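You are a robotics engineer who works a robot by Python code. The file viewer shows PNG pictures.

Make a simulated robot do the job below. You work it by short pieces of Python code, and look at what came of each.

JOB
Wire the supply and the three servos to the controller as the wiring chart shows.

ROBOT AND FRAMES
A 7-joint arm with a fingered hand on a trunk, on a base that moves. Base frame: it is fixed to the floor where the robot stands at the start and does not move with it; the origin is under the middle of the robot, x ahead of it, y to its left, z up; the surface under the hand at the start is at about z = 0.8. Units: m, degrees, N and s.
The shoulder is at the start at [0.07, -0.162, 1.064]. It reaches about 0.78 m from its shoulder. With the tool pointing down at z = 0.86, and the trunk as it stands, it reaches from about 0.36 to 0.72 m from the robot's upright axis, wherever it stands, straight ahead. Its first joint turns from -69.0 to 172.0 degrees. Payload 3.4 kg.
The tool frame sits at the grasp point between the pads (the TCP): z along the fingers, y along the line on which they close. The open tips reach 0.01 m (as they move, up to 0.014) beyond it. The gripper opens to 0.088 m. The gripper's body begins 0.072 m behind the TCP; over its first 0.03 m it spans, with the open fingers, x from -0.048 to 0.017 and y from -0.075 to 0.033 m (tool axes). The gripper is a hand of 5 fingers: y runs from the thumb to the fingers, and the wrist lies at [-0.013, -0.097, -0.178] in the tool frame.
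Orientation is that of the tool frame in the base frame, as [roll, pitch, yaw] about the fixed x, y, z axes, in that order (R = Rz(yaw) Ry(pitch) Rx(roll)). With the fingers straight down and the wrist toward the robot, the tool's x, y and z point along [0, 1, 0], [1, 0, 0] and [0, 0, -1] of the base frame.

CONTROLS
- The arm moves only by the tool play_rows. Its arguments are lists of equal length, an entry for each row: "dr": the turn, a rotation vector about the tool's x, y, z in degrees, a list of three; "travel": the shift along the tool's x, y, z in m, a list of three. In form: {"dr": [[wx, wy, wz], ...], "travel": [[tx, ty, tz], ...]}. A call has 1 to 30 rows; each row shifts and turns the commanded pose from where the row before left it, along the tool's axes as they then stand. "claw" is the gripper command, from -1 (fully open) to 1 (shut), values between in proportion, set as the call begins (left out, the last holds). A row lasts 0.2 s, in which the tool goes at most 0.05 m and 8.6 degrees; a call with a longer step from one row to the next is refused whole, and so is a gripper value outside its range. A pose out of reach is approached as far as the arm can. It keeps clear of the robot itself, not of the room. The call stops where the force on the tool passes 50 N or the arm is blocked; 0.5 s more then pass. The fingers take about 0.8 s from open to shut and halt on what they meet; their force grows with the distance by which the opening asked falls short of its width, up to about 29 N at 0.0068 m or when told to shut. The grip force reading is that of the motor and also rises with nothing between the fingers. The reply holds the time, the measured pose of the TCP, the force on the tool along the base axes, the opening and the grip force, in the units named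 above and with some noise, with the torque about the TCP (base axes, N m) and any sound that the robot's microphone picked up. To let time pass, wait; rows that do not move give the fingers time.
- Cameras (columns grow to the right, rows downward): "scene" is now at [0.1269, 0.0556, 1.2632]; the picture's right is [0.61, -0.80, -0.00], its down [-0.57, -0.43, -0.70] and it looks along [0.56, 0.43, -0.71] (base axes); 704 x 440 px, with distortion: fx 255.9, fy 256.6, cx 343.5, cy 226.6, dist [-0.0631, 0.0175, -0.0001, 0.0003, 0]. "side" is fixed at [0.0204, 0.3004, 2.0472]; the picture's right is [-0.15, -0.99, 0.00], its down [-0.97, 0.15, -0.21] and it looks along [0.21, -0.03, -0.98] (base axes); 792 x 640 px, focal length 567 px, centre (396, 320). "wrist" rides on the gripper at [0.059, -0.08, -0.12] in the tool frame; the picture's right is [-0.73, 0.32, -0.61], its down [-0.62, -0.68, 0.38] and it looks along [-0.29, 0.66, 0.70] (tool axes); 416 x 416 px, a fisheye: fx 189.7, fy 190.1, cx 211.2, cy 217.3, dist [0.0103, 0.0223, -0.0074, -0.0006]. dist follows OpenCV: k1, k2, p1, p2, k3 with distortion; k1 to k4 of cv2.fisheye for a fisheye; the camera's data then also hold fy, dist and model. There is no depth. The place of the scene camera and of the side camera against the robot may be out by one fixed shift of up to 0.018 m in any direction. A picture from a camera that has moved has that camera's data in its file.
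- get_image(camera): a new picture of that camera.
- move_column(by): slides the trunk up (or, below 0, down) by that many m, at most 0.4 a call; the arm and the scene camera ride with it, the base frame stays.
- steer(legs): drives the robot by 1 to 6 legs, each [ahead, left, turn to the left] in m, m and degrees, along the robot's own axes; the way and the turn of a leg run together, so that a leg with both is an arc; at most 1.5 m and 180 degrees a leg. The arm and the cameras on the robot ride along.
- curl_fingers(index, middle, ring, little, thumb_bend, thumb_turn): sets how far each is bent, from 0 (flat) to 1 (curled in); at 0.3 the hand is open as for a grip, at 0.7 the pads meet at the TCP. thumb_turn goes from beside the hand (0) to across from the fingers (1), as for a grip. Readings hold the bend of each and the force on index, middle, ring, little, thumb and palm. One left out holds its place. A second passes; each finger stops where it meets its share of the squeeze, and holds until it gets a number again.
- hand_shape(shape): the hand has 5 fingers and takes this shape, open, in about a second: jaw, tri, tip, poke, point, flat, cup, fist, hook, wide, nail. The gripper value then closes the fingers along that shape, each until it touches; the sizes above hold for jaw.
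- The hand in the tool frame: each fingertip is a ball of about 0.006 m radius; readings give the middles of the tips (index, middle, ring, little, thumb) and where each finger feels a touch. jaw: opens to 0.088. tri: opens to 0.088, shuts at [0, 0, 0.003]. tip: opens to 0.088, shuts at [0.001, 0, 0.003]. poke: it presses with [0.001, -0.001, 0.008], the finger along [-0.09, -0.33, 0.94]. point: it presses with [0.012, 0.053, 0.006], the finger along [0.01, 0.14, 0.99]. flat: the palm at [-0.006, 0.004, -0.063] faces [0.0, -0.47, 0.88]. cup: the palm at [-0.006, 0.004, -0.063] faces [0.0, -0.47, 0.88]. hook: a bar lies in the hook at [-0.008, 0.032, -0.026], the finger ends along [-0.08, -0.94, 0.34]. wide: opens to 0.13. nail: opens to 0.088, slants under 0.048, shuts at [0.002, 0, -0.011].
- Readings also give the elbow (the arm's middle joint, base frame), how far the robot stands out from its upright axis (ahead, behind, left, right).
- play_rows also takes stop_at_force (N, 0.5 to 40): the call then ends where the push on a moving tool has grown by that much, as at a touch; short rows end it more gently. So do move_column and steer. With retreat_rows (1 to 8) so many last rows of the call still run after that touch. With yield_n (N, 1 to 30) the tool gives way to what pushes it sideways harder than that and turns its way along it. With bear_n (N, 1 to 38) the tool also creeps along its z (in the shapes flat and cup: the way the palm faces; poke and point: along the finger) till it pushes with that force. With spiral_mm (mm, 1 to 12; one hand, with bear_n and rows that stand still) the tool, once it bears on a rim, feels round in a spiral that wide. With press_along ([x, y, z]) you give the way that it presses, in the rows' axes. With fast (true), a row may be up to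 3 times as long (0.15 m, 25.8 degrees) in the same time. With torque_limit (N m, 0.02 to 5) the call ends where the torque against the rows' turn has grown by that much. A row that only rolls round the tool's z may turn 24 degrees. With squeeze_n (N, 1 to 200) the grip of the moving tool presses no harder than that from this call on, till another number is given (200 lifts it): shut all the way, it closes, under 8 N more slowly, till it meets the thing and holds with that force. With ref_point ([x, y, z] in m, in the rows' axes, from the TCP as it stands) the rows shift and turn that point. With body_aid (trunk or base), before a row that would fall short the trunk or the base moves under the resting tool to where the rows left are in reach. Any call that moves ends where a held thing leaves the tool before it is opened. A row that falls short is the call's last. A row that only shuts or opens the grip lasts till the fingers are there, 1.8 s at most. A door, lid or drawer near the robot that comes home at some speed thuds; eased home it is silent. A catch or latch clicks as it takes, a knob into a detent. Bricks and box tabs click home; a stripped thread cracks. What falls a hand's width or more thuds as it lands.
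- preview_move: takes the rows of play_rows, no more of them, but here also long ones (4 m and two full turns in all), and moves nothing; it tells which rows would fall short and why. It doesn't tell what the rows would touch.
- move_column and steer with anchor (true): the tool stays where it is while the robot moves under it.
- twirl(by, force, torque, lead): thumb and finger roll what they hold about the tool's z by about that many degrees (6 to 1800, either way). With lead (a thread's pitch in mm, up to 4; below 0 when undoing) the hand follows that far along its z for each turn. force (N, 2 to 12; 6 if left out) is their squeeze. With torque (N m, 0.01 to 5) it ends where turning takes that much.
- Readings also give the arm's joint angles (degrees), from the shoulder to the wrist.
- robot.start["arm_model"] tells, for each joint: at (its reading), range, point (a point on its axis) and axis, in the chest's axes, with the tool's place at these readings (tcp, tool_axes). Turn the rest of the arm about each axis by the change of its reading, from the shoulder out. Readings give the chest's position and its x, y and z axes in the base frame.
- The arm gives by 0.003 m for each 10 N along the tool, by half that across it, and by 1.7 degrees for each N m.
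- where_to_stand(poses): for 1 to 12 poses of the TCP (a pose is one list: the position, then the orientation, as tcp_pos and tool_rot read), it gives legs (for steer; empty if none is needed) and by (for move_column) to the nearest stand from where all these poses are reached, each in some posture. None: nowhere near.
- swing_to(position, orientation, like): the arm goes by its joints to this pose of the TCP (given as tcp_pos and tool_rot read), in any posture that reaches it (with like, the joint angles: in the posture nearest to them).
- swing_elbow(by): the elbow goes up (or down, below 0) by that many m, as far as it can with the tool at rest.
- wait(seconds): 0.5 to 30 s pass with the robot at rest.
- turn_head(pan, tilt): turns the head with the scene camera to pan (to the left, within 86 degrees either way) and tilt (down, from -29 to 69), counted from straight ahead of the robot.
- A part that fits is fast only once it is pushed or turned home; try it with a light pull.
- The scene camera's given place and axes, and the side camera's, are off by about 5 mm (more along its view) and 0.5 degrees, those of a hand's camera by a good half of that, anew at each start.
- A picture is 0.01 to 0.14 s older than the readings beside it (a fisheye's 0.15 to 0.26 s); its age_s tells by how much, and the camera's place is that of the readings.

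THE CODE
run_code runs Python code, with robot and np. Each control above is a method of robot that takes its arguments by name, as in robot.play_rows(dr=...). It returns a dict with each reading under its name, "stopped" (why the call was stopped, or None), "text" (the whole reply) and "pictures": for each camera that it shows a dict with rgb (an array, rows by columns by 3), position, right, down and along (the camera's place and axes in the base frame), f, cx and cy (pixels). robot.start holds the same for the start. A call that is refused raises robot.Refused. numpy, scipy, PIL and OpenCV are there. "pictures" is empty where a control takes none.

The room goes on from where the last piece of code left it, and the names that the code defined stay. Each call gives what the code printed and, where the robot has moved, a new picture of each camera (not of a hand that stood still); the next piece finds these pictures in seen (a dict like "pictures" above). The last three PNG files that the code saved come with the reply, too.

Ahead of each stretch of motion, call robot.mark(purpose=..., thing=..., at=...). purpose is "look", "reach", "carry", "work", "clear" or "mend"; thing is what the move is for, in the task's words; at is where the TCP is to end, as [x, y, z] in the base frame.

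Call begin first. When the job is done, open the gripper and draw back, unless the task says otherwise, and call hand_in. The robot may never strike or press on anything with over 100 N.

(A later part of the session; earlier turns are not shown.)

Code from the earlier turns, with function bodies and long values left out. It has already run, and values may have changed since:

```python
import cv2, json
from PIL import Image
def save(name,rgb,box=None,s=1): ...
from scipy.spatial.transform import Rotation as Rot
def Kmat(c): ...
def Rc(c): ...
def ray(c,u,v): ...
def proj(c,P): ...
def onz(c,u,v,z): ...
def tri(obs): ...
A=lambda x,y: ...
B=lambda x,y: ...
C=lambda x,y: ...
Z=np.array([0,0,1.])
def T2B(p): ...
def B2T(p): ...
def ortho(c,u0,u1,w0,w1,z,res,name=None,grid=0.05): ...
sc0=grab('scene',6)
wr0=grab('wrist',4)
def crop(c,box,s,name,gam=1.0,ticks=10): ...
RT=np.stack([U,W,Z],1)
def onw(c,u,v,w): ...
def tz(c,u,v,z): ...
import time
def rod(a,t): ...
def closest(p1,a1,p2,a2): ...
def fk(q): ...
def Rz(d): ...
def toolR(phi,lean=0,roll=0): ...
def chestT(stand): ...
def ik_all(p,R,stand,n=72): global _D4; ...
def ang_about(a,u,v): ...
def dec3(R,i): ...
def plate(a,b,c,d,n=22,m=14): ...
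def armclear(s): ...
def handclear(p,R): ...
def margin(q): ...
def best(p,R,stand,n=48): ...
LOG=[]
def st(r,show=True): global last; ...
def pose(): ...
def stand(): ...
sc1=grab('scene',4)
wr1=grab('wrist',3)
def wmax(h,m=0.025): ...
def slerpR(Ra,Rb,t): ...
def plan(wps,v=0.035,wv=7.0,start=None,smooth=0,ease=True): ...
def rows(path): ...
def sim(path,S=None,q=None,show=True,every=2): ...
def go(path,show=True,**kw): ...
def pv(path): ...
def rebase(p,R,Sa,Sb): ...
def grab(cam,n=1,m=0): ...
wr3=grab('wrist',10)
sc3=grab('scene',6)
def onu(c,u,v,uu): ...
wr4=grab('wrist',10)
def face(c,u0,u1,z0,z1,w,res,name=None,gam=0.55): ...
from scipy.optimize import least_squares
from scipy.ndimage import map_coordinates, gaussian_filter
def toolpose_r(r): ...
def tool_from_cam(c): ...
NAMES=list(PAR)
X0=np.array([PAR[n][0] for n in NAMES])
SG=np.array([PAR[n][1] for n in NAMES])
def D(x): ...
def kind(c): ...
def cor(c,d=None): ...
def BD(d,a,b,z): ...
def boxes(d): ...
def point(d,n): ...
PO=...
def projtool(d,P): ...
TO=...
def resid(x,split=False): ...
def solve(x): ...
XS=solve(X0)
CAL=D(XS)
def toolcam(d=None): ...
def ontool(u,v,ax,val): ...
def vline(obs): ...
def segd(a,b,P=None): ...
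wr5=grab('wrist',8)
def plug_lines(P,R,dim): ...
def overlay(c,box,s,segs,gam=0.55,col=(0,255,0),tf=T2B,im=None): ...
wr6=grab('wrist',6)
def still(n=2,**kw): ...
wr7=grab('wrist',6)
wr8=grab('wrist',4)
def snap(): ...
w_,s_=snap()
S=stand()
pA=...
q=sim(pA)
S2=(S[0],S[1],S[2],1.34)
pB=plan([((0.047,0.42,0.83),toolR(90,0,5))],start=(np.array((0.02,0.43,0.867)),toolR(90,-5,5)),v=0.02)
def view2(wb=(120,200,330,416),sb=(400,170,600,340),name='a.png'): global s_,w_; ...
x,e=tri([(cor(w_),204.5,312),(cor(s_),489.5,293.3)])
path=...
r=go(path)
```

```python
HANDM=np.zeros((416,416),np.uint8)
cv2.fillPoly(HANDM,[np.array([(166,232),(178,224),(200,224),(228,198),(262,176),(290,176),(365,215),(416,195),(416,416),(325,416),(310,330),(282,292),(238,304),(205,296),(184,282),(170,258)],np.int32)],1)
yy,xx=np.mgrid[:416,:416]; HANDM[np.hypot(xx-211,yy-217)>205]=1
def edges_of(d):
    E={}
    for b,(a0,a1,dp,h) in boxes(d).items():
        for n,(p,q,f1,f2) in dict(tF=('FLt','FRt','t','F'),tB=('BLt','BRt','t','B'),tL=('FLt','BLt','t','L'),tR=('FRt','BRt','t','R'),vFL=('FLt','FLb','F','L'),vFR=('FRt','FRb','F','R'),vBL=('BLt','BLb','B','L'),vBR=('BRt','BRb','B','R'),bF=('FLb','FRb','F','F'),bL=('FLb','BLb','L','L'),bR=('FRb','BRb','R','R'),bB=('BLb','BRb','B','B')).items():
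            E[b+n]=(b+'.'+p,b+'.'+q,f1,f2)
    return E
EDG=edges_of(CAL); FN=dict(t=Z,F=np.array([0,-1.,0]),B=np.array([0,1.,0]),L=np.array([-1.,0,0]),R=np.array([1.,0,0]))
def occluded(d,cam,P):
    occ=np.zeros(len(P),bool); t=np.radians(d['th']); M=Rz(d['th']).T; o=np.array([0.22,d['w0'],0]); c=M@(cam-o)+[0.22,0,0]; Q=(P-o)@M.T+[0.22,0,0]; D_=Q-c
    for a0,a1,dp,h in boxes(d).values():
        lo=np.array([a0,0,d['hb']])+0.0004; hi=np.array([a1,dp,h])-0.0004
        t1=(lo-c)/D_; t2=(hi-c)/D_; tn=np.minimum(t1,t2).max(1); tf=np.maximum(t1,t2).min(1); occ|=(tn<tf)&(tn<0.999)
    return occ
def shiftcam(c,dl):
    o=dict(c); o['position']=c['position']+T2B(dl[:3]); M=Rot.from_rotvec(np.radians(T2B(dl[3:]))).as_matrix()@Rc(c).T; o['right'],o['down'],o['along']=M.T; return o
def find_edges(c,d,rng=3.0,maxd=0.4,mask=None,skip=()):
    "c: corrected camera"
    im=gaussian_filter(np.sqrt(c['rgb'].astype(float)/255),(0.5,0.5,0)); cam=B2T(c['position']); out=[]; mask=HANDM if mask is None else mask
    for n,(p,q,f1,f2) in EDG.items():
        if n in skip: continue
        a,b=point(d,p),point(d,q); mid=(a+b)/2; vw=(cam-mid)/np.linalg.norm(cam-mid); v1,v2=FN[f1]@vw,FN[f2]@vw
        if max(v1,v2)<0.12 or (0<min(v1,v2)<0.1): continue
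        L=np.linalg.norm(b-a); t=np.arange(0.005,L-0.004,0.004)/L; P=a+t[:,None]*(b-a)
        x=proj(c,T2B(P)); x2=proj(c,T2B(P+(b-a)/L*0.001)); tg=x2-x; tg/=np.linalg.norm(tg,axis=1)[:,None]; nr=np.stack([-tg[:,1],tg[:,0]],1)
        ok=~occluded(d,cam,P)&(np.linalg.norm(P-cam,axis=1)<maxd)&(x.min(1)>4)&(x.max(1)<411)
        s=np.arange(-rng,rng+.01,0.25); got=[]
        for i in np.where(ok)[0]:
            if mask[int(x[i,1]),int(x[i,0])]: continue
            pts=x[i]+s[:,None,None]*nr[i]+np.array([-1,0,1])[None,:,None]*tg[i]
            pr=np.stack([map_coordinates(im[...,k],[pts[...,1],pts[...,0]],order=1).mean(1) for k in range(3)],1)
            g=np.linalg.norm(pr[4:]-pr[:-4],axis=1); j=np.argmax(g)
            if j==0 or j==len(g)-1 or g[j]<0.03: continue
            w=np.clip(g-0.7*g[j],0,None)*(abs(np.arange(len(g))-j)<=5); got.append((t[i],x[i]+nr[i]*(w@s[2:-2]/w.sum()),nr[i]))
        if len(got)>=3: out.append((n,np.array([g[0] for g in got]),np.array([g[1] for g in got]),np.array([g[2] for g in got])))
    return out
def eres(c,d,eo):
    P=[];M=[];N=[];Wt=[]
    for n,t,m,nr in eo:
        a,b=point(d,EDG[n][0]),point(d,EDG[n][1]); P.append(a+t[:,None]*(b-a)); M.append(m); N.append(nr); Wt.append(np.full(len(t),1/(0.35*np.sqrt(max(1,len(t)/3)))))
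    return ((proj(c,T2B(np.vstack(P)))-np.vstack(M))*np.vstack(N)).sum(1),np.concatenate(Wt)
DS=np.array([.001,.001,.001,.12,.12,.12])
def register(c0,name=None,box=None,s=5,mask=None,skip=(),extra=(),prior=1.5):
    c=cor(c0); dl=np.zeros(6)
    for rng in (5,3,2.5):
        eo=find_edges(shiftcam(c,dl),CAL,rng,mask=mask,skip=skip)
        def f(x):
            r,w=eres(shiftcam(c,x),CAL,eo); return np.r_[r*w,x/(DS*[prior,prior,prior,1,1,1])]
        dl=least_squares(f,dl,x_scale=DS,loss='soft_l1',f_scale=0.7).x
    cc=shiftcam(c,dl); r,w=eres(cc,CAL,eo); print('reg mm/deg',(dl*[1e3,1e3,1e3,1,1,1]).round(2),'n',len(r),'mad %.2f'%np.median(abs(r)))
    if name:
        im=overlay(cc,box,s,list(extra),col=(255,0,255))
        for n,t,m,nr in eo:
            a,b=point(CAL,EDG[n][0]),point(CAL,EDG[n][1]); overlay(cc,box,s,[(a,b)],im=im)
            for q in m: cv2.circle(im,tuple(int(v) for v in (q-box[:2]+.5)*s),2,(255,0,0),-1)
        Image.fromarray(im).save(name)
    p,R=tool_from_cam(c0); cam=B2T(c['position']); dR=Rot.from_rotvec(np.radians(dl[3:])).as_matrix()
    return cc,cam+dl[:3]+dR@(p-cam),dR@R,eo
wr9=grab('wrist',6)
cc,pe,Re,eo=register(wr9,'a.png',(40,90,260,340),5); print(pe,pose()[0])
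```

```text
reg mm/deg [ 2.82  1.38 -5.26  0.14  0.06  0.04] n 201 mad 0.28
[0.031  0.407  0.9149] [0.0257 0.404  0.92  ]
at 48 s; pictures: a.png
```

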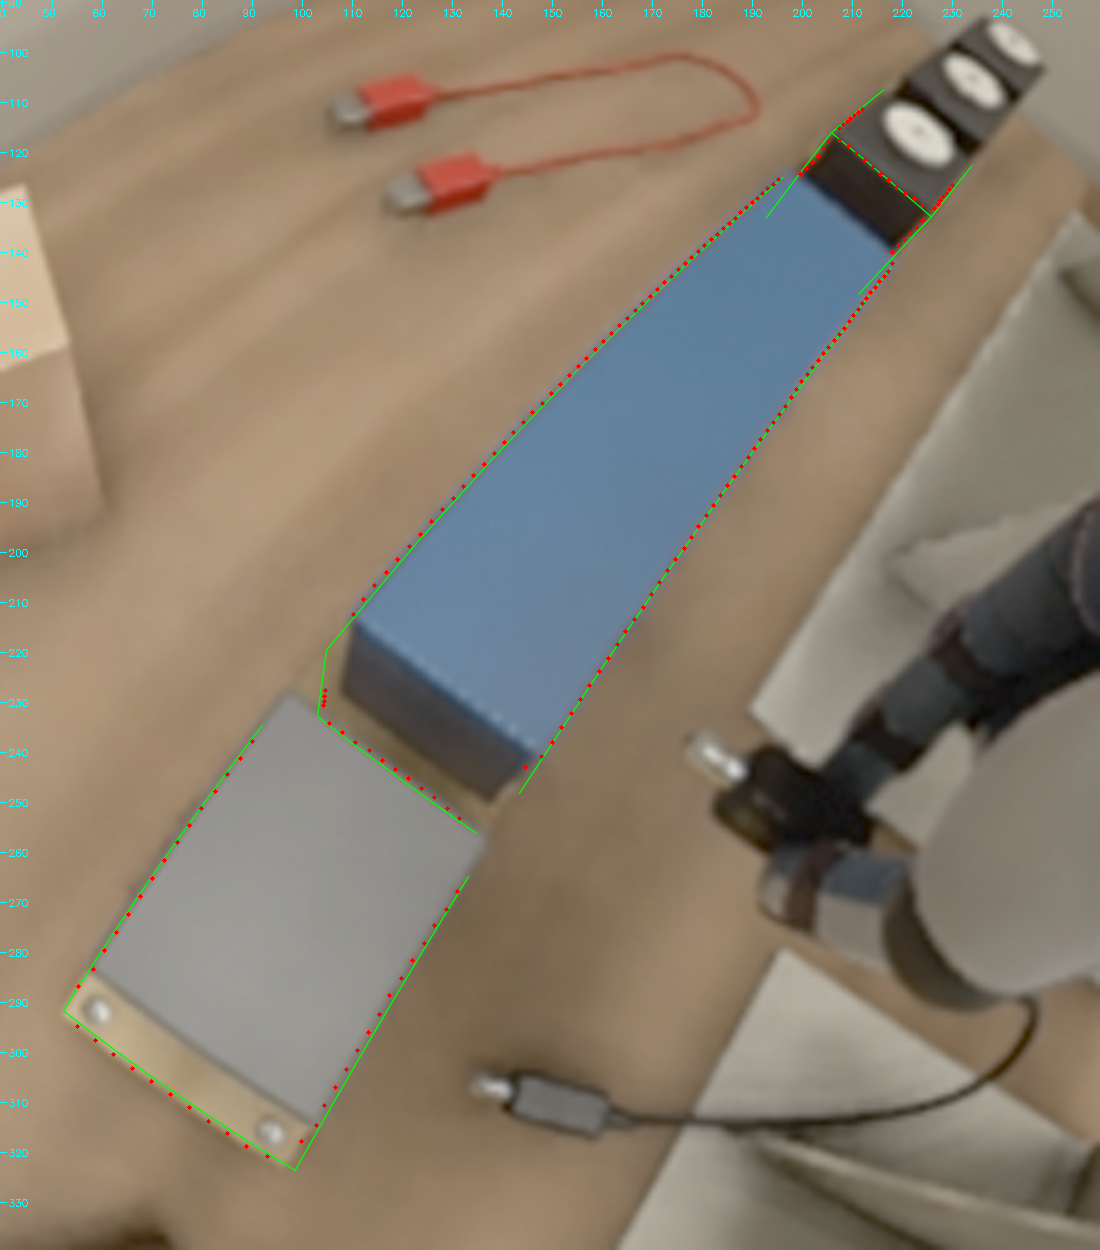

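```python
PO.append((wr9,{'S.BLt':(57.8,283.3),'S.FLt':(102.3,314.6),'S.BRt':(97,226.8),'S.FRt':(137,256.8),'C.BLt':(110,213),'C.FLt':(147.7,240.8),'C.BLb':(107.7,228),'C.BRt':(198.3,123),'V1.BLt':(205.5,116.3),'V1.FLt':(225.6,132.5),'h1':(223,116),'h2':(234.3,105.3)}))
IM=[dict(c=c,pts=o,eo=[],dl=np.zeros(6)) for c,o in PO]
def ba(show=True):
    global XS,CAL
    n=len(NAMES); wi=[i for i,m in enumerate(IM) if kind(m['c'])!='sd']
    def f(x,split=False):
        d=D(x[:n]); out=[(x[:n]-X0)/SG]; k=n
        for i,m in enumerate(IM):
            c=cor(m['c'],d)
            if i in wi: c=shiftcam(c,x[k:k+6]); out.append(x[k:k+6]/DS); k+=6
            if m['pts']: out.append(((proj(c,T2B(np.array([point(d,a) for a in m['pts']])))-np.array(list(m['pts'].values())))/(0.5 if not m['eo'] else np.array([[0.8 if '.' in a else 0.35] for a in m['pts']]))).ravel())
            if m['eo']: r,w=eres(c,d,m['eo']); out.append(r*w)
        out.append(((projtool(d,[t[0] for t in TO])-np.array([t[1] for t in TO]))/0.8).ravel())
        return out if split else np.concatenate(out)
    x=np.r_[XS,np.concatenate([IM[i]['dl'] for i in wi])]
    s=least_squares(f,x,x_scale=np.r_[SG,np.tile(DS,len(wi))],loss='soft_l1',f_scale=1.5,max_nfev=25); XS=s.x[:n]; CAL=D(XS)
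    for j,i in enumerate(wi): IM[i]['dl']=s.x[n+6*j:n+6*j+6]
    if show:
        cov=np.linalg.inv(s.jac.T@s.jac); print(' '.join('%s=%.4f(%.4f)'%(a,v,e) for a,v,e in zip(NAMES,s.x,np.sqrt(np.diag(cov))) if not a.startswith(('sc','sd','sh'))))
        for i in wi: print(i,kind(IM[i]['c']),(IM[i]['dl']*[1e3,1e3,1e3,1,1,1]).round(2))
        print('rms',np.sqrt(np.mean(s.fun**2)))
TO.append(((-0.0002,0.0182,0.0029),(211.3,239.8)))
t0=time.time(); ba(); 
for m in IM:
    if kind(m['c'])=='w' and m['c'] is not wr1: m['eo']=find_edges(shiftcam(cor(m['c']),m['dl']),CAL,2.0,maxd=0.45)
ba(); print(time.time()-t0)
def showfit(m,box,s,name,extra=()):
    cc=shiftcam(cor(m['c']),m['dl']); im=overlay(cc,box,s,list(extra),col=(255,0,255))
    for n,t,mm,nr in m['eo']:
        overlay(cc,box,s,[(point(CAL,EDG[n][0]),point(CAL,EDG[n][1]))],im=im)
        for q in mm: cv2.circle(im,tuple(int(v) for v in (q-box[:2]+.5)*s),2,(255,0,0),-1)
    Image.fromarray(im).save(name)
def socks(): 
    out=[]
    for n in ['sup','6V','k1','k2','k3','k4','k5','v1','v2','v3']:
        c=point(CAL,n); a,b=(0.003,0.003) if n in('sup','6V') else (0.007,0.0035); P=[c+[x,0,z] for x,z in [(-a,-b),(a,-b),(a,b),(-a,b),(-a,-b)]]; out+=list(zip(P[:-1],P[1:]))
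    return out
showfit(IM[-1],(40,90,260,340),5,'a.png',socks()); showfit(IM[0],(115,85,240,416),4,'b.png',socks())
```

```text
th=0.5853(0.1987) w0=0.4487(0.0007) hb=0.8124(0.0017) s0=-0.0560(0.0013) s1=0.0088(0.0011) ds=0.0487(0.0005) hs=0.8635(0.0017) c0=0.0299(0.0010) c1=0.2482(0.0008) dc=0.0481(0.0004) hc=0.8607(0.0015) v0=0.3162(0.0008) vp=0.0822(0.0004) vw=0.0566(0.0004) dv=0.0492(0.0005) hv=0.8620(0.0015) zs=0.8305(0.0016) k6=0.0513(0.0015) k1=0.0926(0.0012) kp=0.0330(0.0003) hh=0.8709(0.0016) bh=0.0246(0.0005) w_p0=-0.0014(0.0006) w_p1=-0.0032(0.0007) w_p2=0.0009(0.0013) w_r0=-0.0927(0.1841) w_r1=0.3569(0.1649) w_r2=0.1091(0.1599)
0 w [ 0.46  0.15  2.5   0.02  0.07 -0.05]
1 w [ 0.15  0.19 -1.91 -0.01 -0.11  0.01]
2 w [ 0.07 -0.18 -0.02 -0.02  0.01 -0.03]
3 sc [ 0.03 -0.13 -0.16 -0.02 -0.01 -0.01]
4 sc [-0.    0.14  0.09  0.02 -0.    0.03]
6 w [-0.91 -0.14 -0.27  0.02  0.    0.  ]
rms 0.6795891464907511
th=0.6173(0.1959) w0=0.4487(0.0007) hb=0.8123(0.0016) s0=-0.0564(0.0014) s1=0.0086(0.0012) ds=0.0483(0.0003) hs=0.8640(0.0015) c0=0.0295(0.0011) c1=0.2487(0.0007) dc=0.0484(0.0003) hc=0.8614(0.0015) v0=0.3159(0.0008) vp=0.0816(0.0004) vw=0.0567(0.0003) dv=0.0488(0.0003) hv=0.8629(0.0015) zs=0.8307(0.0015) k6=0.0504(0.0017) k1=0.0920(0.0011) kp=0.0331(0.0003) hh=0.8718(0.0015) bh=0.0243(0.0003) w_p0=-0.0010(0.0005) w_p1=-0.0027(0.0006) w_p2=0.0012(0.0013) w_r0=0.0521(0.1608) w_r1=0.2248(0.1351) w_r2=0.1848(0.1540)
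0 w [ 0.07  0.23  3.18 -0.01 -0.04  0.05]
1 w [ 0.72  0.21 -3.65  0.01  0.02 -0.06]
2 w [ 0.13 -0.32 -0.26 -0.05 -0.   -0.04]
3 sc [-0.1  -0.11 -0.23 -0.03 -0.   -0.  ]
4 sc [ 0.09  0.14  0.16  0.02 -0.01  0.03]
6 w [-1.27 -0.11  0.07 -0.02 -0.02 -0.02]
rms 0.6758407685939025
6.635262489318848
at 48 s; pictures: a.png, b.png
```

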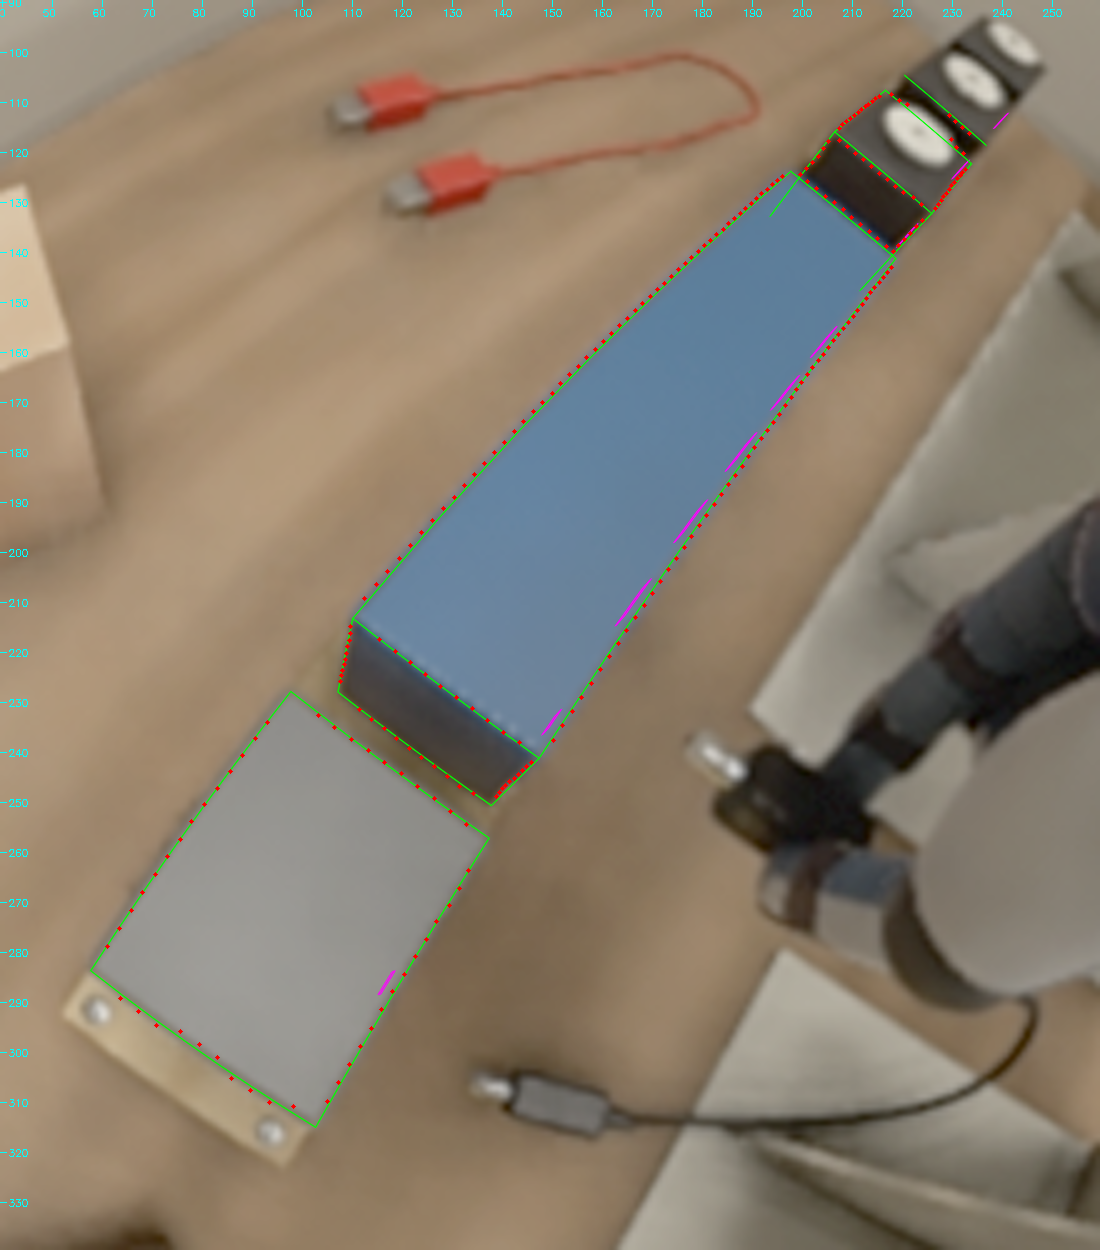

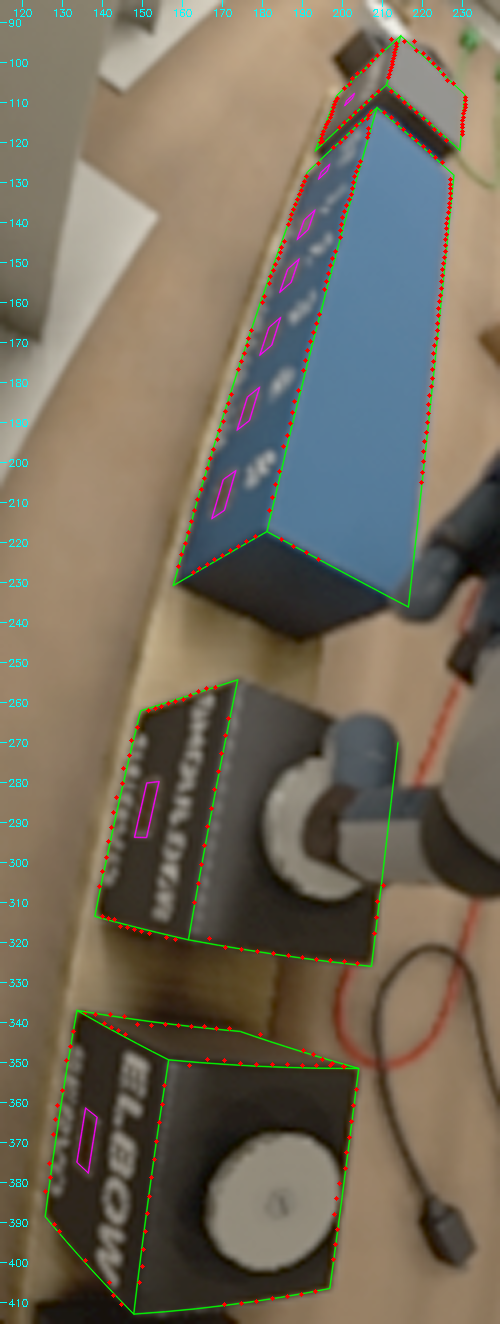

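```python
def addpar(n,v,s):
    global NAMES,X0,SG,XS,CAL
    NAMES=NAMES+[n]; X0=np.r_[X0,v]; SG=np.r_[SG,s]; XS=np.r_[XS,v]; CAL=D(XS)
for k in (0,2):
    addpar('st%d_u'%k,0,0.005); addpar('st%d_w'%k,0,0.005); addpar('st%d_h'%k,0,0.3)
for n,v in [('b1u',0.4287),('b1w',0.6555),('b2u',0.4468),('b2w',0.6035)]: addpar(n,v,0.01)
addpar('zt',0.8015,0.0007); addpar('fs',0,0.005)
STANDC={0:(0,0),1:(0,0.18),2:(-0.45,0.18)}
for c in (wr0,wr1,sc0,sc1): c['st']=0
for c in (wr3,wr4,wr5,wr6,wr7,wr8,sc3): c['st']=1
wr9['st']=2
CURST=2
def cor(c,d=None):
    d=CAL if d is None else d; k=kind(c); g=lambda n:np.array([d[n+'0'],d[n+'1'],d[n+'2']])
    M=Rc(c).T; p=c['position']+M@g(k+'_p')+(g('sh') if k!='w' else 0)
    M=M@Rot.from_rotvec(np.radians(g(k+'_r'))).as_matrix()
    s=c.get('st',CURST)
    if k!='sd' and ('st%s_u'%s) in d:
        o_=T2B([*STANDC[s],0]); Rh=Rz(d['st%s_h'%s]); p=o_+Rh@(p-o_)+T2B([d['st%s_u'%s],d['st%s_w'%s],0]); M=Rh@M
    o=dict(c); o['position']=p; o['right'],o['down'],o['along']=M.T
    if k=='w': o['f']=c['f']*(1+d['fs']); o['fy']=c['fy']*(1+d['fs'])
    return o
_point=point
def point(d,n):
    if n[0]=='b': return np.array([d[n+'u'],d[n+'w'],d['zt']+0.0055])
    return _point(d,n)
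IM[0]['pts'].update(b2=(226.6,393.0),b1=(249.3,377.3)); IM[1]['pts'].update(b2=(176.5,320.3),b1=(191,306.8)); IM[5]['pts'].update(b2=(490,118.3),b1=(469.7,108.3))
IM.append(dict(c=wr5,pts=dict(b2=(185.7,260.2),b1=(146.3,301.6)),eo=[],dl=np.zeros(6)))
ba()
for m in IM:
    if m['eo']: m['eo']=find_edges(shiftcam(cor(m['c']),m['dl']),CAL,2.0,maxd=0.45)
ba()
```

```text
th=0.5447(0.2018) w0=0.4496(0.0010) hb=0.8098(0.0012) s0=-0.0608(0.0019) s1=0.0049(0.0016) ds=0.0488(0.0003) hs=0.8621(0.0012) c0=0.0260(0.0015) c1=0.2476(0.0008) dc=0.0489(0.0003) hc=0.8595(0.0011) v0=0.3157(0.0007) vp=0.0824(0.0004) vw=0.0573(0.0003) dv=0.0493(0.0003) hv=0.8610(0.0011) zs=0.8284(0.0012) k6=0.0473(0.0019) k1=0.0893(0.0014) kp=0.0334(0.0003) hh=0.8700(0.0012) bh=0.0245(0.0003) w_p0=-0.0009(0.0005) w_p1=-0.0028(0.0006) w_p2=0.0006(0.0014) w_r0=0.0586(0.1523) w_r1=0.2560(0.1337) w_r2=0.2617(0.1688) st0_u=-0.0005(0.0023) st0_w=-0.0023(0.0021) st0_h=-0.0920(0.1973) st2_u=-0.0055(0.0021) st2_w=0.0010(0.0022) st2_h=0.0056(0.1378) b1u=0.4277(0.0010) b1w=0.6548(0.0010) b2u=0.4464(0.0010) b2w=0.6031(0.0009) zt=0.8012(0.0007) fs=0.0020(0.0022)
0 w [ 0.17  0.26  2.58 -0.01 -0.05  0.07]
1 w [ 0.92 -0.08 -1.45  0.03 -0.02 -0.08]
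2 w [ 0.03  0.14  0.17  0.04  0.01 -0.03]
3 sc [-0.05 -0.23 -0.41 -0.06 -0.01  0.  ]
4 sc [ 0.1   0.25  0.26  0.05 -0.01  0.02]
6 w [-0.18  0.04 -0.05 -0.01 -0.03 -0.02]
7 w [-0.77 -0.35  0.07 -0.02  0.03 -0.01]
rms 0.6606132558011715
th=0.5208(0.2000) w0=0.4498(0.0010) hb=0.8099(0.0012) s0=-0.0604(0.0018) s1=0.0053(0.0016) ds=0.0488(0.0003) hs=0.8621(0.0012) c0=0.0264(0.0015) c1=0.2476(0.0008) dc=0.0488(0.0003) hc=0.8595(0.0011) v0=0.3156(0.0007) vp=0.0825(0.0004) vw=0.0574(0.0003) dv=0.0492(0.0003) hv=0.8610(0.0011) zs=0.8284(0.0012) k6=0.0475(0.0019) k1=0.0895(0.0014) kp=0.0334(0.0003) hh=0.8698(0.0012) bh=0.0245(0.0004) w_p0=-0.0008(0.0005) w_p1=-0.0029(0.0006) w_p2=0.0006(0.0014) w_r0=0.0282(0.1509) w_r1=0.2187(0.1321) w_r2=0.2484(0.1670) st0_u=-0.0006(0.0023) st0_w=-0.0020(0.0021) st0_h=-0.0982(0.1975) st2_u=-0.0050(0.0021) st2_w=0.0013(0.0022) st2_h=-0.0100(0.1358) b1u=0.4277(0.0010) b1w=0.6548(0.0010) b2u=0.4464(0.0010) b2w=0.6031(0.0009) zt=0.8012(0.0007) fs=0.0026(0.0022)
0 w [ 0.25  0.29  2.57 -0.01 -0.02  0.03]
1 w [ 0.76 -0.1  -1.17  0.02 -0.05 -0.04]
2 w [ 0.03  0.13  0.21  0.04  0.01 -0.03]
3 sc [-0.05 -0.21 -0.4  -0.05 -0.01  0.  ]
4 sc [ 0.1   0.24  0.26  0.05 -0.01  0.02]
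6 w [-0.17  0.05 -0.22 -0.   -0.01 -0.02]
7 w [-0.77 -0.37  0.08 -0.02  0.03 -0.01]
rms 0.6113118747281354
at 48 s; pictures: none, as the robot has not moved
```

```python
def plugR(yaw=0,pitch=0,roll=0):
    "plug axes (along, left, up) in the tool frame; yaw toward tool +y, pitch tip up"
    return rod(Z,np.radians(yaw))@rod(np.array([0,1.,0]),np.radians(pitch))@rod(np.array([1.,0,0]),np.radians(roll))@np.diag([1,-1,-1.])
def inhand(c,tip,ang,dim,box=(170,228,222,276),s=18,gam=0.5):
    t=toolcam(); t['rgb']=c['rgb']; Rp=plugR(*ang); P=np.array(tip)-Rp[:,0]*(dim[0]/2+dim[3])
    return overlay(t,box,s,plug_lines(P,Rp,dim),gam=gam,tf=lambda x:x)
p7,R7=tool_from_cam(wr7)
tip7=R7.T@(tz(cor(wr7),179.2,239.8,0.8012+0.0055)-p7); print(tip7)
tipB=ontool(178.9,239.0,2,tip7[2]); print(tipB)
BLK=(0.022,0.012,0.011,0.0095,0.0055,0)
Image.fromarray(np.hstack([inhand(wr8,tipB,(0,0,-3),BLK),crop(wr8,(170,228,222,276),18,None,0.5,5)])).save('a.png')
Image.fromarray(np.hstack([inhand(wr9,tipB,(0,0,-3),BLK),crop(wr9,(170,228,222,276),18,None,0.4,5)])).save('b.png')
```

```text
[ 0.0248 -0.0006  0.0056]
[ 0.0253 -0.0002  0.0056]
at 48 s; pictures: a.png, b.png
```

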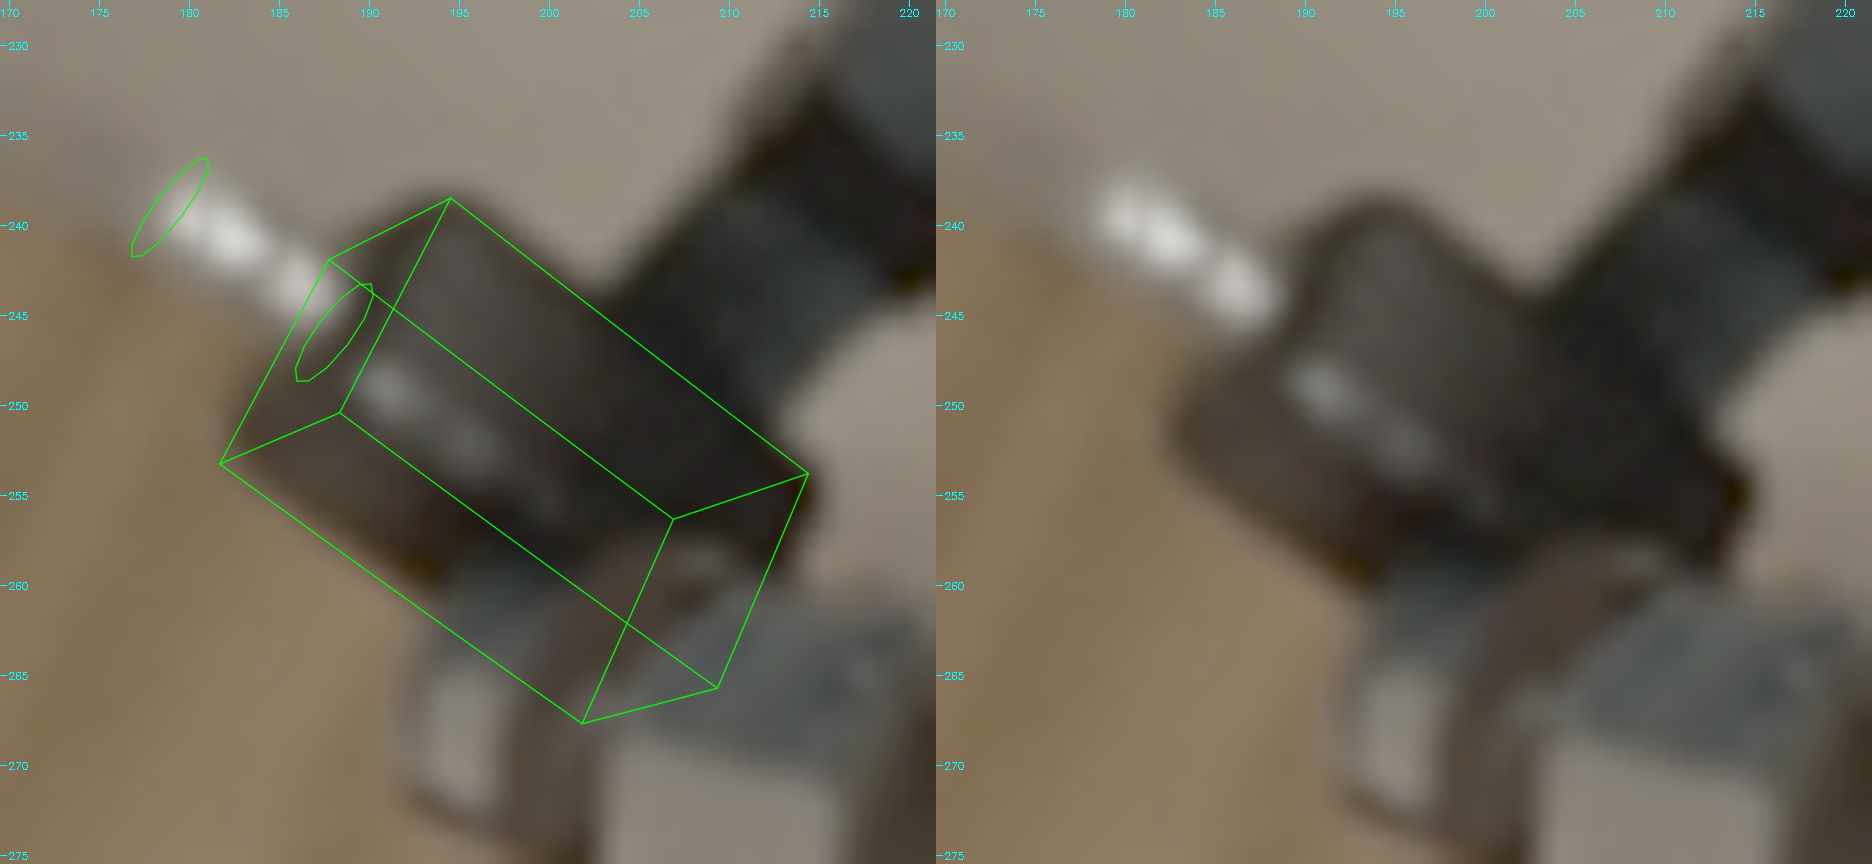

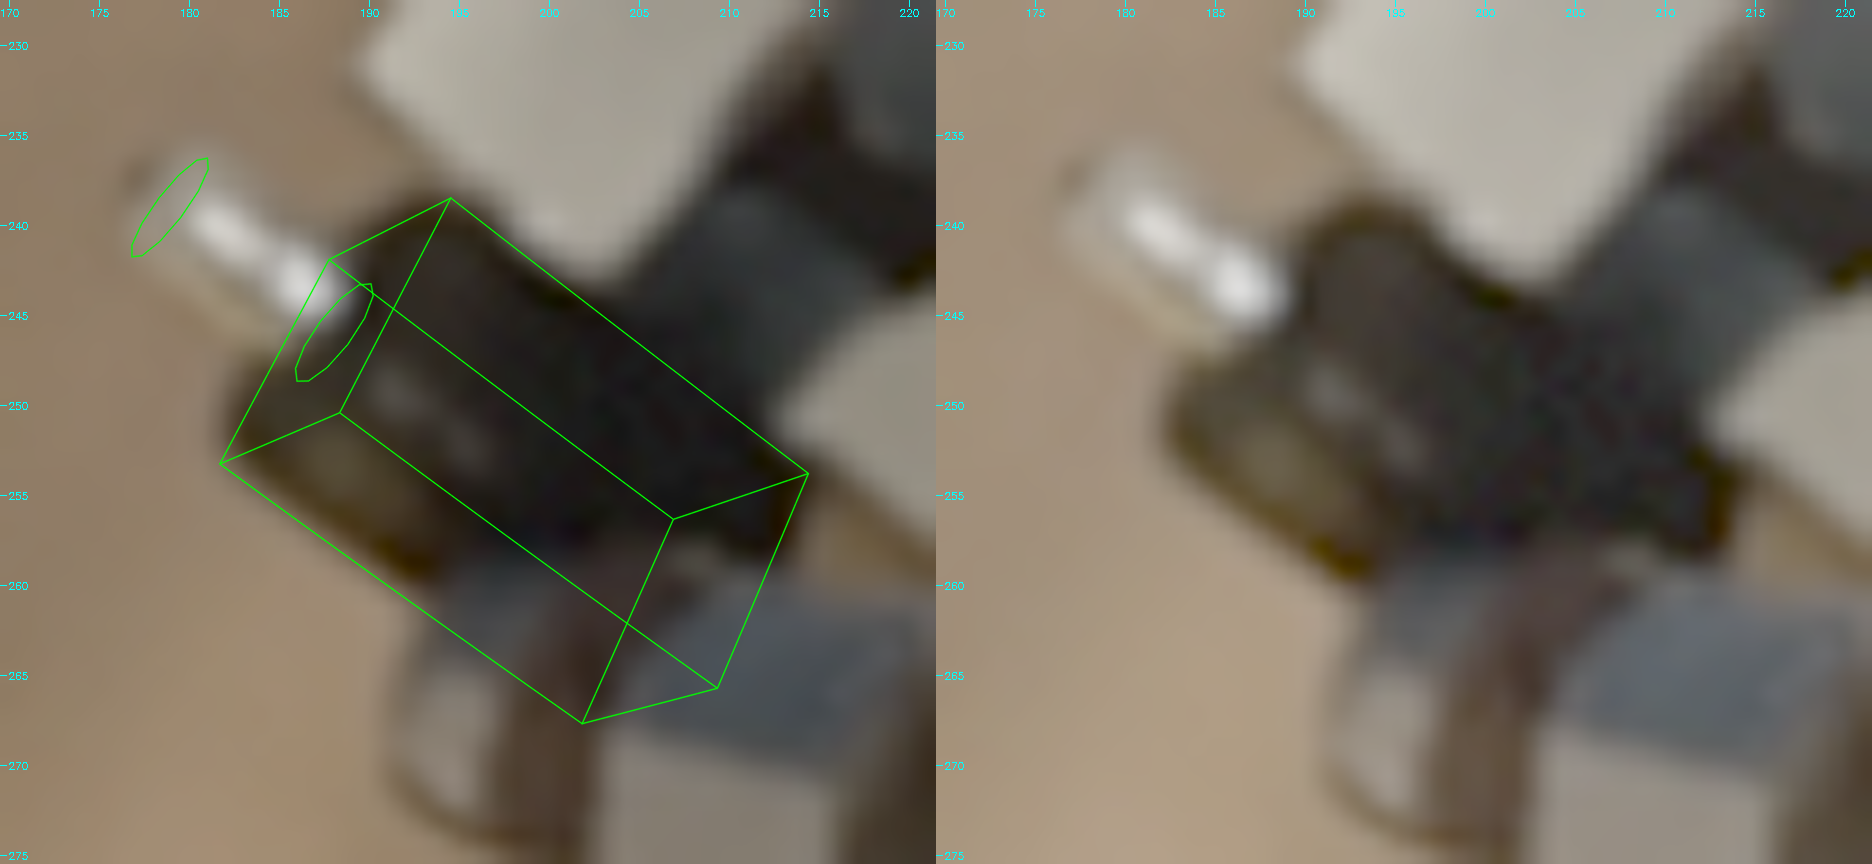

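```python
def truepose(c,dl=np.zeros(6)):
    "TCP pose in the model's frame, from a wrist picture's data"
    cc=shiftcam(cor(c),dl); t=toolcam(); R=Rc(cc).T@Rc(t); return B2T(cc['position']-R@t['position']),RT.T@R
def register(c0,name=None,box=None,s=5,mask=None,skip=(),extra=(),prior=1.2,dl0=None,rngs=(3,2.5,2)):
    c=cor(c0); dl=np.zeros(6) if dl0 is None else dl0
    for rng in rngs:
        eo=find_edges(shiftcam(c,dl),CAL,rng,mask=mask,skip=skip)
        def f(x):
            r,w=eres(shiftcam(c,x),CAL,eo); return np.r_[r*w,x/(DS*[prior,prior,prior,1,1,1])]
        dl=least_squares(f,dl,x_scale=DS,loss='soft_l1',f_scale=1.0).x
    r,w=eres(shiftcam(c,dl),CAL,eo); print('reg mm/deg',(dl*[1e3,1e3,1e3,1,1,1]).round(2),'n',len(r),'mad %.2f'%np.median(abs(r)))
    m=dict(c=c0,pts={},eo=eo,dl=dl)
    if name: showfit(m,box,s,name,extra)
    return m
def aim(sock,tip,R,gap):
    n=Rz(CAL['th'])[:,1]; return point(CAL,sock)-n*gap-R@np.array(tip)
p,R=truepose(wr9,IM[6]['dl']); print(p)
Ri=toolR(90+CAL['th'],0,4); tg=aim('6V',tipB,Ri,0.006); print(tg)
path=plan([(tg+[-0.002,-0.004,0.03],Ri),(tg,Ri)],start=(p,R),v=0.018,smooth=6); sim(path)
r=go(path)
wr10=grab('wrist',6); wr10['st']=2
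m=register(wr10,'a.png',(60,130,270,370),5,extra=socks()); p,R=truepose(wr10,m['dl']); print(p,'tip-socket',(p+R@tipB-point(CAL,'6V'))*1000, 'x axis',R[:,0])
```

```text
[0.0231 0.4066 0.9202]
[0.0483 0.4169 0.834 ]
0 [0.026 0.407 0.913] err 0.000 [  73.   88. -135.  112.   26.  -60.  153.] el [0.02 0.27 1.32] arm 0.089 hand 0.037
2 [0.038 0.411 0.885] err 0.000 [  70.   82. -137.  105.   27.  -56.  157.] el [0.02 0.3  1.31] arm 0.069 hand 0.037
4 [0.047 0.414 0.857] err 0.000 [  66.   75. -138.   97.   27.  -51.  161.] el [0.01 0.33 1.29] arm 0.052 hand 0.036
6 [0.048 0.417 0.834] err 0.000 [  62.   70. -138.   91.   28.  -48.  165.] el [-0.    0.34  1.27] arm 0.043 hand 0.037
t 50.9 stop None p [0.0524 0.4158 0.8342] phi 90.5 zdir [-0.066  0.001 -0.998] F [ 0.3 -0.8  0.9] w 0.0093 gf 20.2
   q [46.9, 74.6, -117.7, 91.2, 26.4, -51.0, 157.4] el [0.002 0.319 1.265] stand [-0.445  0.179 90.146  1.348]
reg mm/deg [ 0.72 -1.07 -5.36 -0.   -0.21 -0.21] n 226 mad 0.30
[0.0499 0.4173 0.8304] tip-socket [ 1.7106 -5.6317 -3.5443] x axis [-0.0066  1.      0.0021]
at 51 s; pictures: scene, wrist, side, a.png
```

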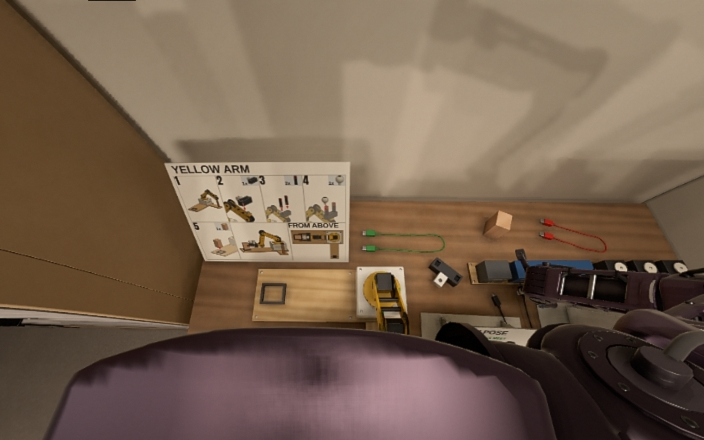

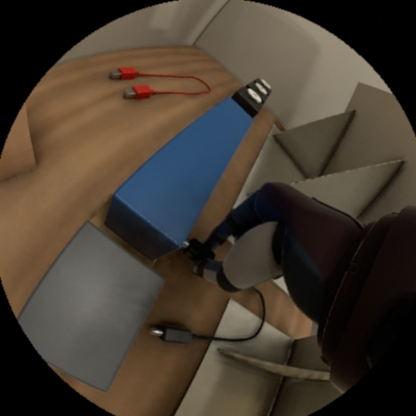

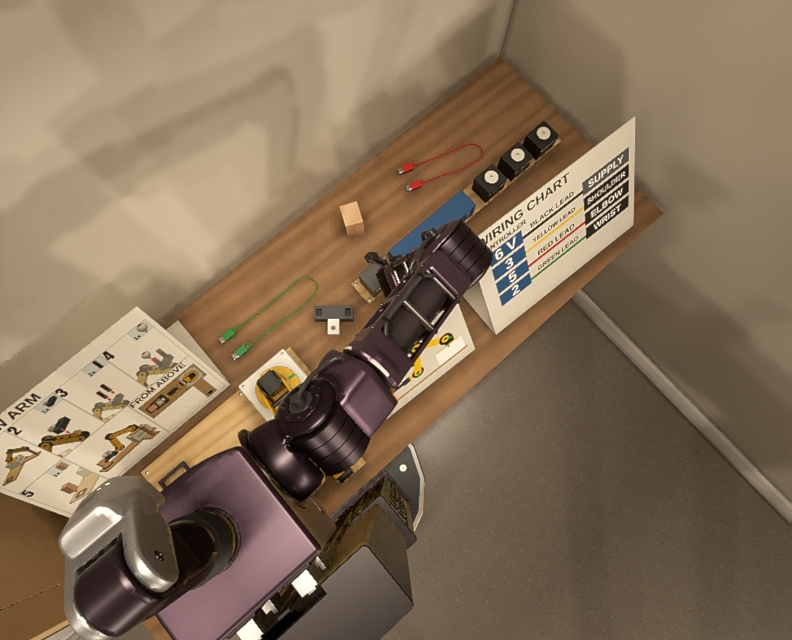

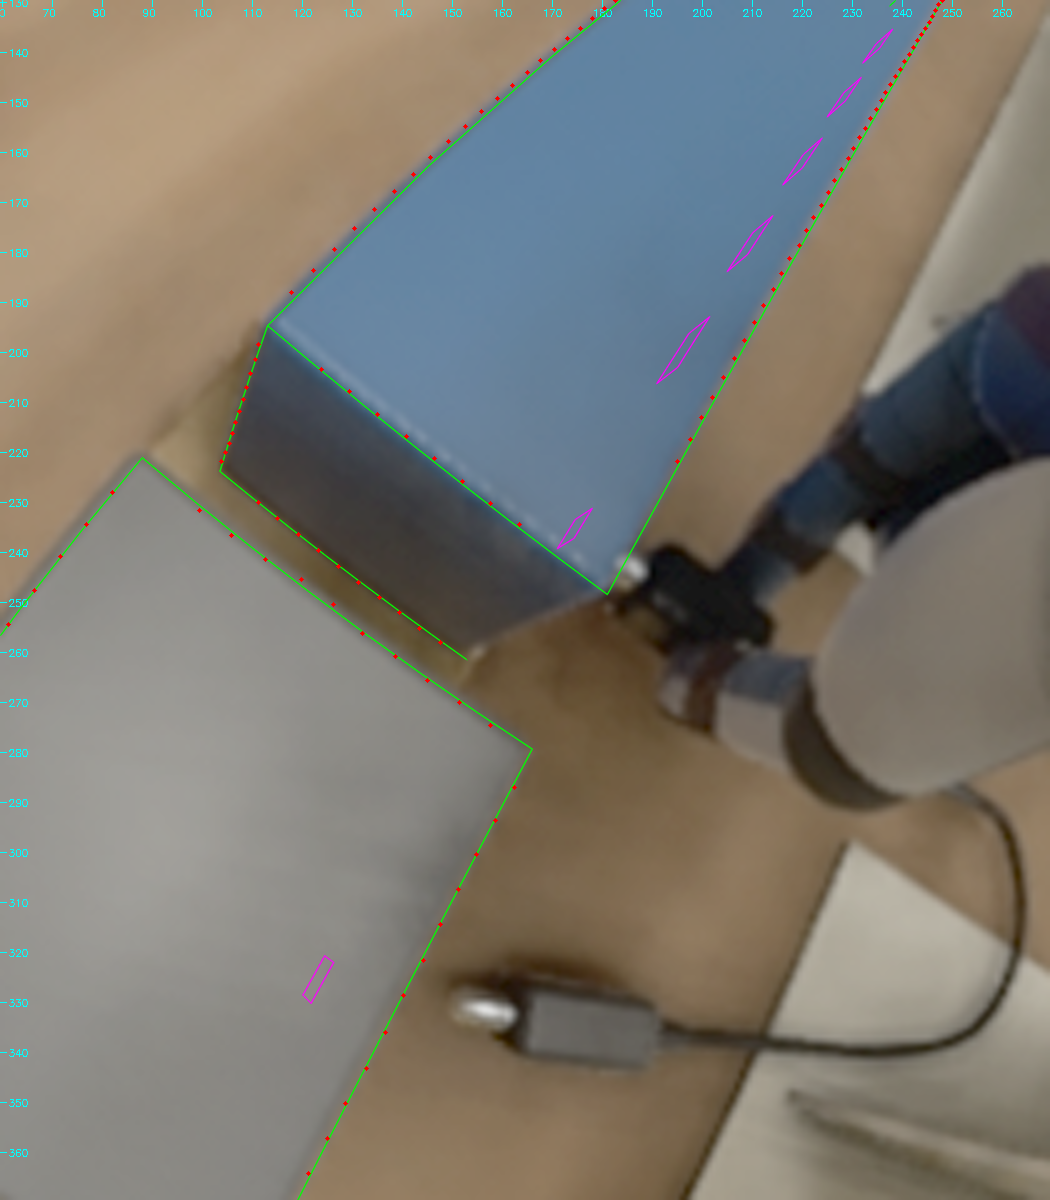

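```python
IM.append(m); ba()
for mm in IM:
    if mm['eo']: mm['eo']=find_edges(shiftcam(cor(mm['c']),mm['dl']),CAL,2.0,maxd=0.45)
ba()
p7,R7=truepose(wr7); tip7=R7.T@(tz(cor(wr7),179.2,239.8,CAL['zt']+0.0055)-p7); tipB=ontool(178.9,239.0,2,tip7[2]); print(tipB)
p,R=truepose(wr10,m['dl']); print(p,'tip-socket',(p+R@tipB-point(CAL,'6V'))*1000, 'x axis',R[:,0])
for mm in IM:
    if mm['eo']:
        cc=shiftcam(cor(mm['c']),mm['dl']); print({e[0]:round(float(np.median(eres(cc,CAL,[e])[0])),1) for e in mm['eo'] if e[0][0] in 'SC'})
for r_,c in [(LOG[4],wr3),(LOG[5],wr4),(LOG[-2],wr9),(LOG[-1],wr10)]:
    f=fk(np.array(r_['joint angles'])); cR=np.array(r_['chest axes']).T; print(B2T(r_['tcp_pos']),tool_from_cam(c)[0],B2T(np.array(r_['chest position'])+cR@f['p']))
```

```text
th=0.5173(0.2045) w0=0.4498(0.0010) hb=0.8108(0.0012) s0=-0.0597(0.0018) s1=0.0054(0.0016) ds=0.0484(0.0003) hs=0.8637(0.0012) c0=0.0267(0.0015) c1=0.2477(0.0008) dc=0.0487(0.0002) hc=0.8609(0.0011) v0=0.3154(0.0008) vp=0.0823(0.0004) vw=0.0572(0.0003) dv=0.0490(0.0003) hv=0.8619(0.0011) zs=0.8295(0.0012) k6=0.0475(0.0020) k1=0.0895(0.0014) kp=0.0334(0.0003) hh=0.8708(0.0012) bh=0.0244(0.0003) w_p0=-0.0008(0.0005) w_p1=-0.0025(0.0006) w_p2=0.0017(0.0014) w_r0=0.1047(0.1487) w_r1=0.2168(0.1233) w_r2=0.3395(0.1700) st0_u=-0.0009(0.0023) st0_w=-0.0020(0.0021) st0_h=-0.1171(0.1985) st2_u=-0.0048(0.0019) st2_w=0.0015(0.0021) st2_h=-0.0937(0.1223) b1u=0.4276(0.0011) b1w=0.6547(0.0010) b2u=0.4463(0.0010) b2w=0.6032(0.0009) zt=0.8014(0.0006) fs=0.0008(0.0020)
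0 w [ 0.3   0.26  3.8  -0.03 -0.02  0.03]
1 w [ 0.89 -0.13 -0.99  0.03 -0.07 -0.03]
2 w [ 0.01  0.07  0.12  0.02  0.01 -0.03]
3 sc [-0.05 -0.15 -0.36 -0.05 -0.01  0.  ]
4 sc [ 0.08  0.18  0.24  0.04 -0.01  0.02]
6 w [-0.47  0.52  0.65  0.02  0.03  0.06]
7 w [-0.99 -0.25  0.13 -0.01  0.04 -0.02]
8 w [ 0.29 -0.45 -3.52  0.01 -0.08 -0.1 ]
rms 0.6136447386544088
th=0.5157(0.2056) w0=0.4498(0.0010) hb=0.8110(0.0012) s0=-0.0598(0.0018) s1=0.0052(0.0015) ds=0.0483(0.0003) hs=0.8639(0.0012) c0=0.0266(0.0015) c1=0.2477(0.0008) dc=0.0486(0.0002) hc=0.8611(0.0011) v0=0.3154(0.0008) vp=0.0822(0.0004) vw=0.0572(0.0003) dv=0.0489(0.0002) hv=0.8620(0.0011) zs=0.8297(0.0012) k6=0.0474(0.0020) k1=0.0894(0.0014) kp=0.0334(0.0003) hh=0.8710(0.0012) bh=0.0243(0.0003) w_p0=-0.0008(0.0005) w_p1=-0.0024(0.0006) w_p2=0.0017(0.0014) w_r0=0.1344(0.1493) w_r1=0.2130(0.1236) w_r2=0.3529(0.1712) st0_u=-0.0009(0.0023) st0_w=-0.0020(0.0021) st0_h=-0.1233(0.1989) st2_u=-0.0049(0.0019) st2_w=0.0015(0.0021) st2_h=-0.0958(0.1203) b1u=0.4276(0.0011) b1w=0.6548(0.0010) b2u=0.4463(0.0010) b2w=0.6032(0.0009) zt=0.8014(0.0006) fs=0.0004(0.0020)
0 w [ 0.24  0.33  3.93 -0.04 -0.03  0.02]
1 w [ 0.99 -0.21 -0.98  0.05 -0.08 -0.02]
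2 w [ 0.03  0.06  0.09  0.02  0.01 -0.03]
3 sc [-0.07 -0.14 -0.36 -0.05 -0.01  0.  ]
4 sc [ 0.09  0.17  0.25  0.03 -0.01  0.02]
6 w [-0.5   0.53  0.64  0.02  0.02  0.06]
7 w [-1.01 -0.22  0.13 -0.01  0.04 -0.02]
8 w [ 0.32 -0.46 -3.46  0.02 -0.08 -0.09]
rms 0.6123109403196138
[ 0.0252 -0.0002  0.0054]
[0.0498 0.4175 0.8321] tip-socket [ 1.6425 -5.5327 -2.9109] x axis [-0.0071  1.      0.0026]
{'StF': -0.0, 'StB': 0.5, 'StL': 0.2, 'StR': -0.4, 'SvFL': -0.1, 'SvFR': 0.1, 'SvBR': -0.1, 'SbF': 0.6, 'CtF': -0.5, 'CtB': -0.3, 'CtL': 0.3, 'CtR': -0.3, 'CvFL': 0.2, 'CvFR': -0.3, 'CbF': 0.4}
{'CtF': -0.6, 'CtB': 0.1, 'CtR': -0.2, 'CvFR': -0.3, 'CvBR': 0.0, 'CbR': -0.2}
{'StF': 0.0, 'StB': -0.2, 'StL': 0.7, 'StR': -0.2, 'CtF': -0.5, 'CtB': 0.2, 'CtL': 0.1, 'CtR': -0.3, 'CvFL': -0.5, 'CvBL': 0.3, 'CbL': 0.2}
{'StF': -0.3, 'StB': -0.0, 'StR': 0.1, 'CtF': 0.3, 'CtB': 0.3, 'CtL': -0.1, 'CtR': -0.3, 'CvBL': 0.3, 'CbL': 0.2}
[0.3325 0.4983 1.1205] [0.3327 0.4972 1.1209] [0.3316 0.4987 1.1214]
[0.2874 0.4652 0.8875] [0.2878 0.4642 0.8868] [0.286  0.4661 0.8883]
[0.0257 0.404  0.92  ] [0.0282 0.4053 0.9204] [0.0247 0.4038 0.9215]
[0.0524 0.4158 0.8342] [0.0539 0.4174 0.8355] [0.051  0.4169 0.8366]
at 51 s; pictures: none, as the robot has not moved
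```

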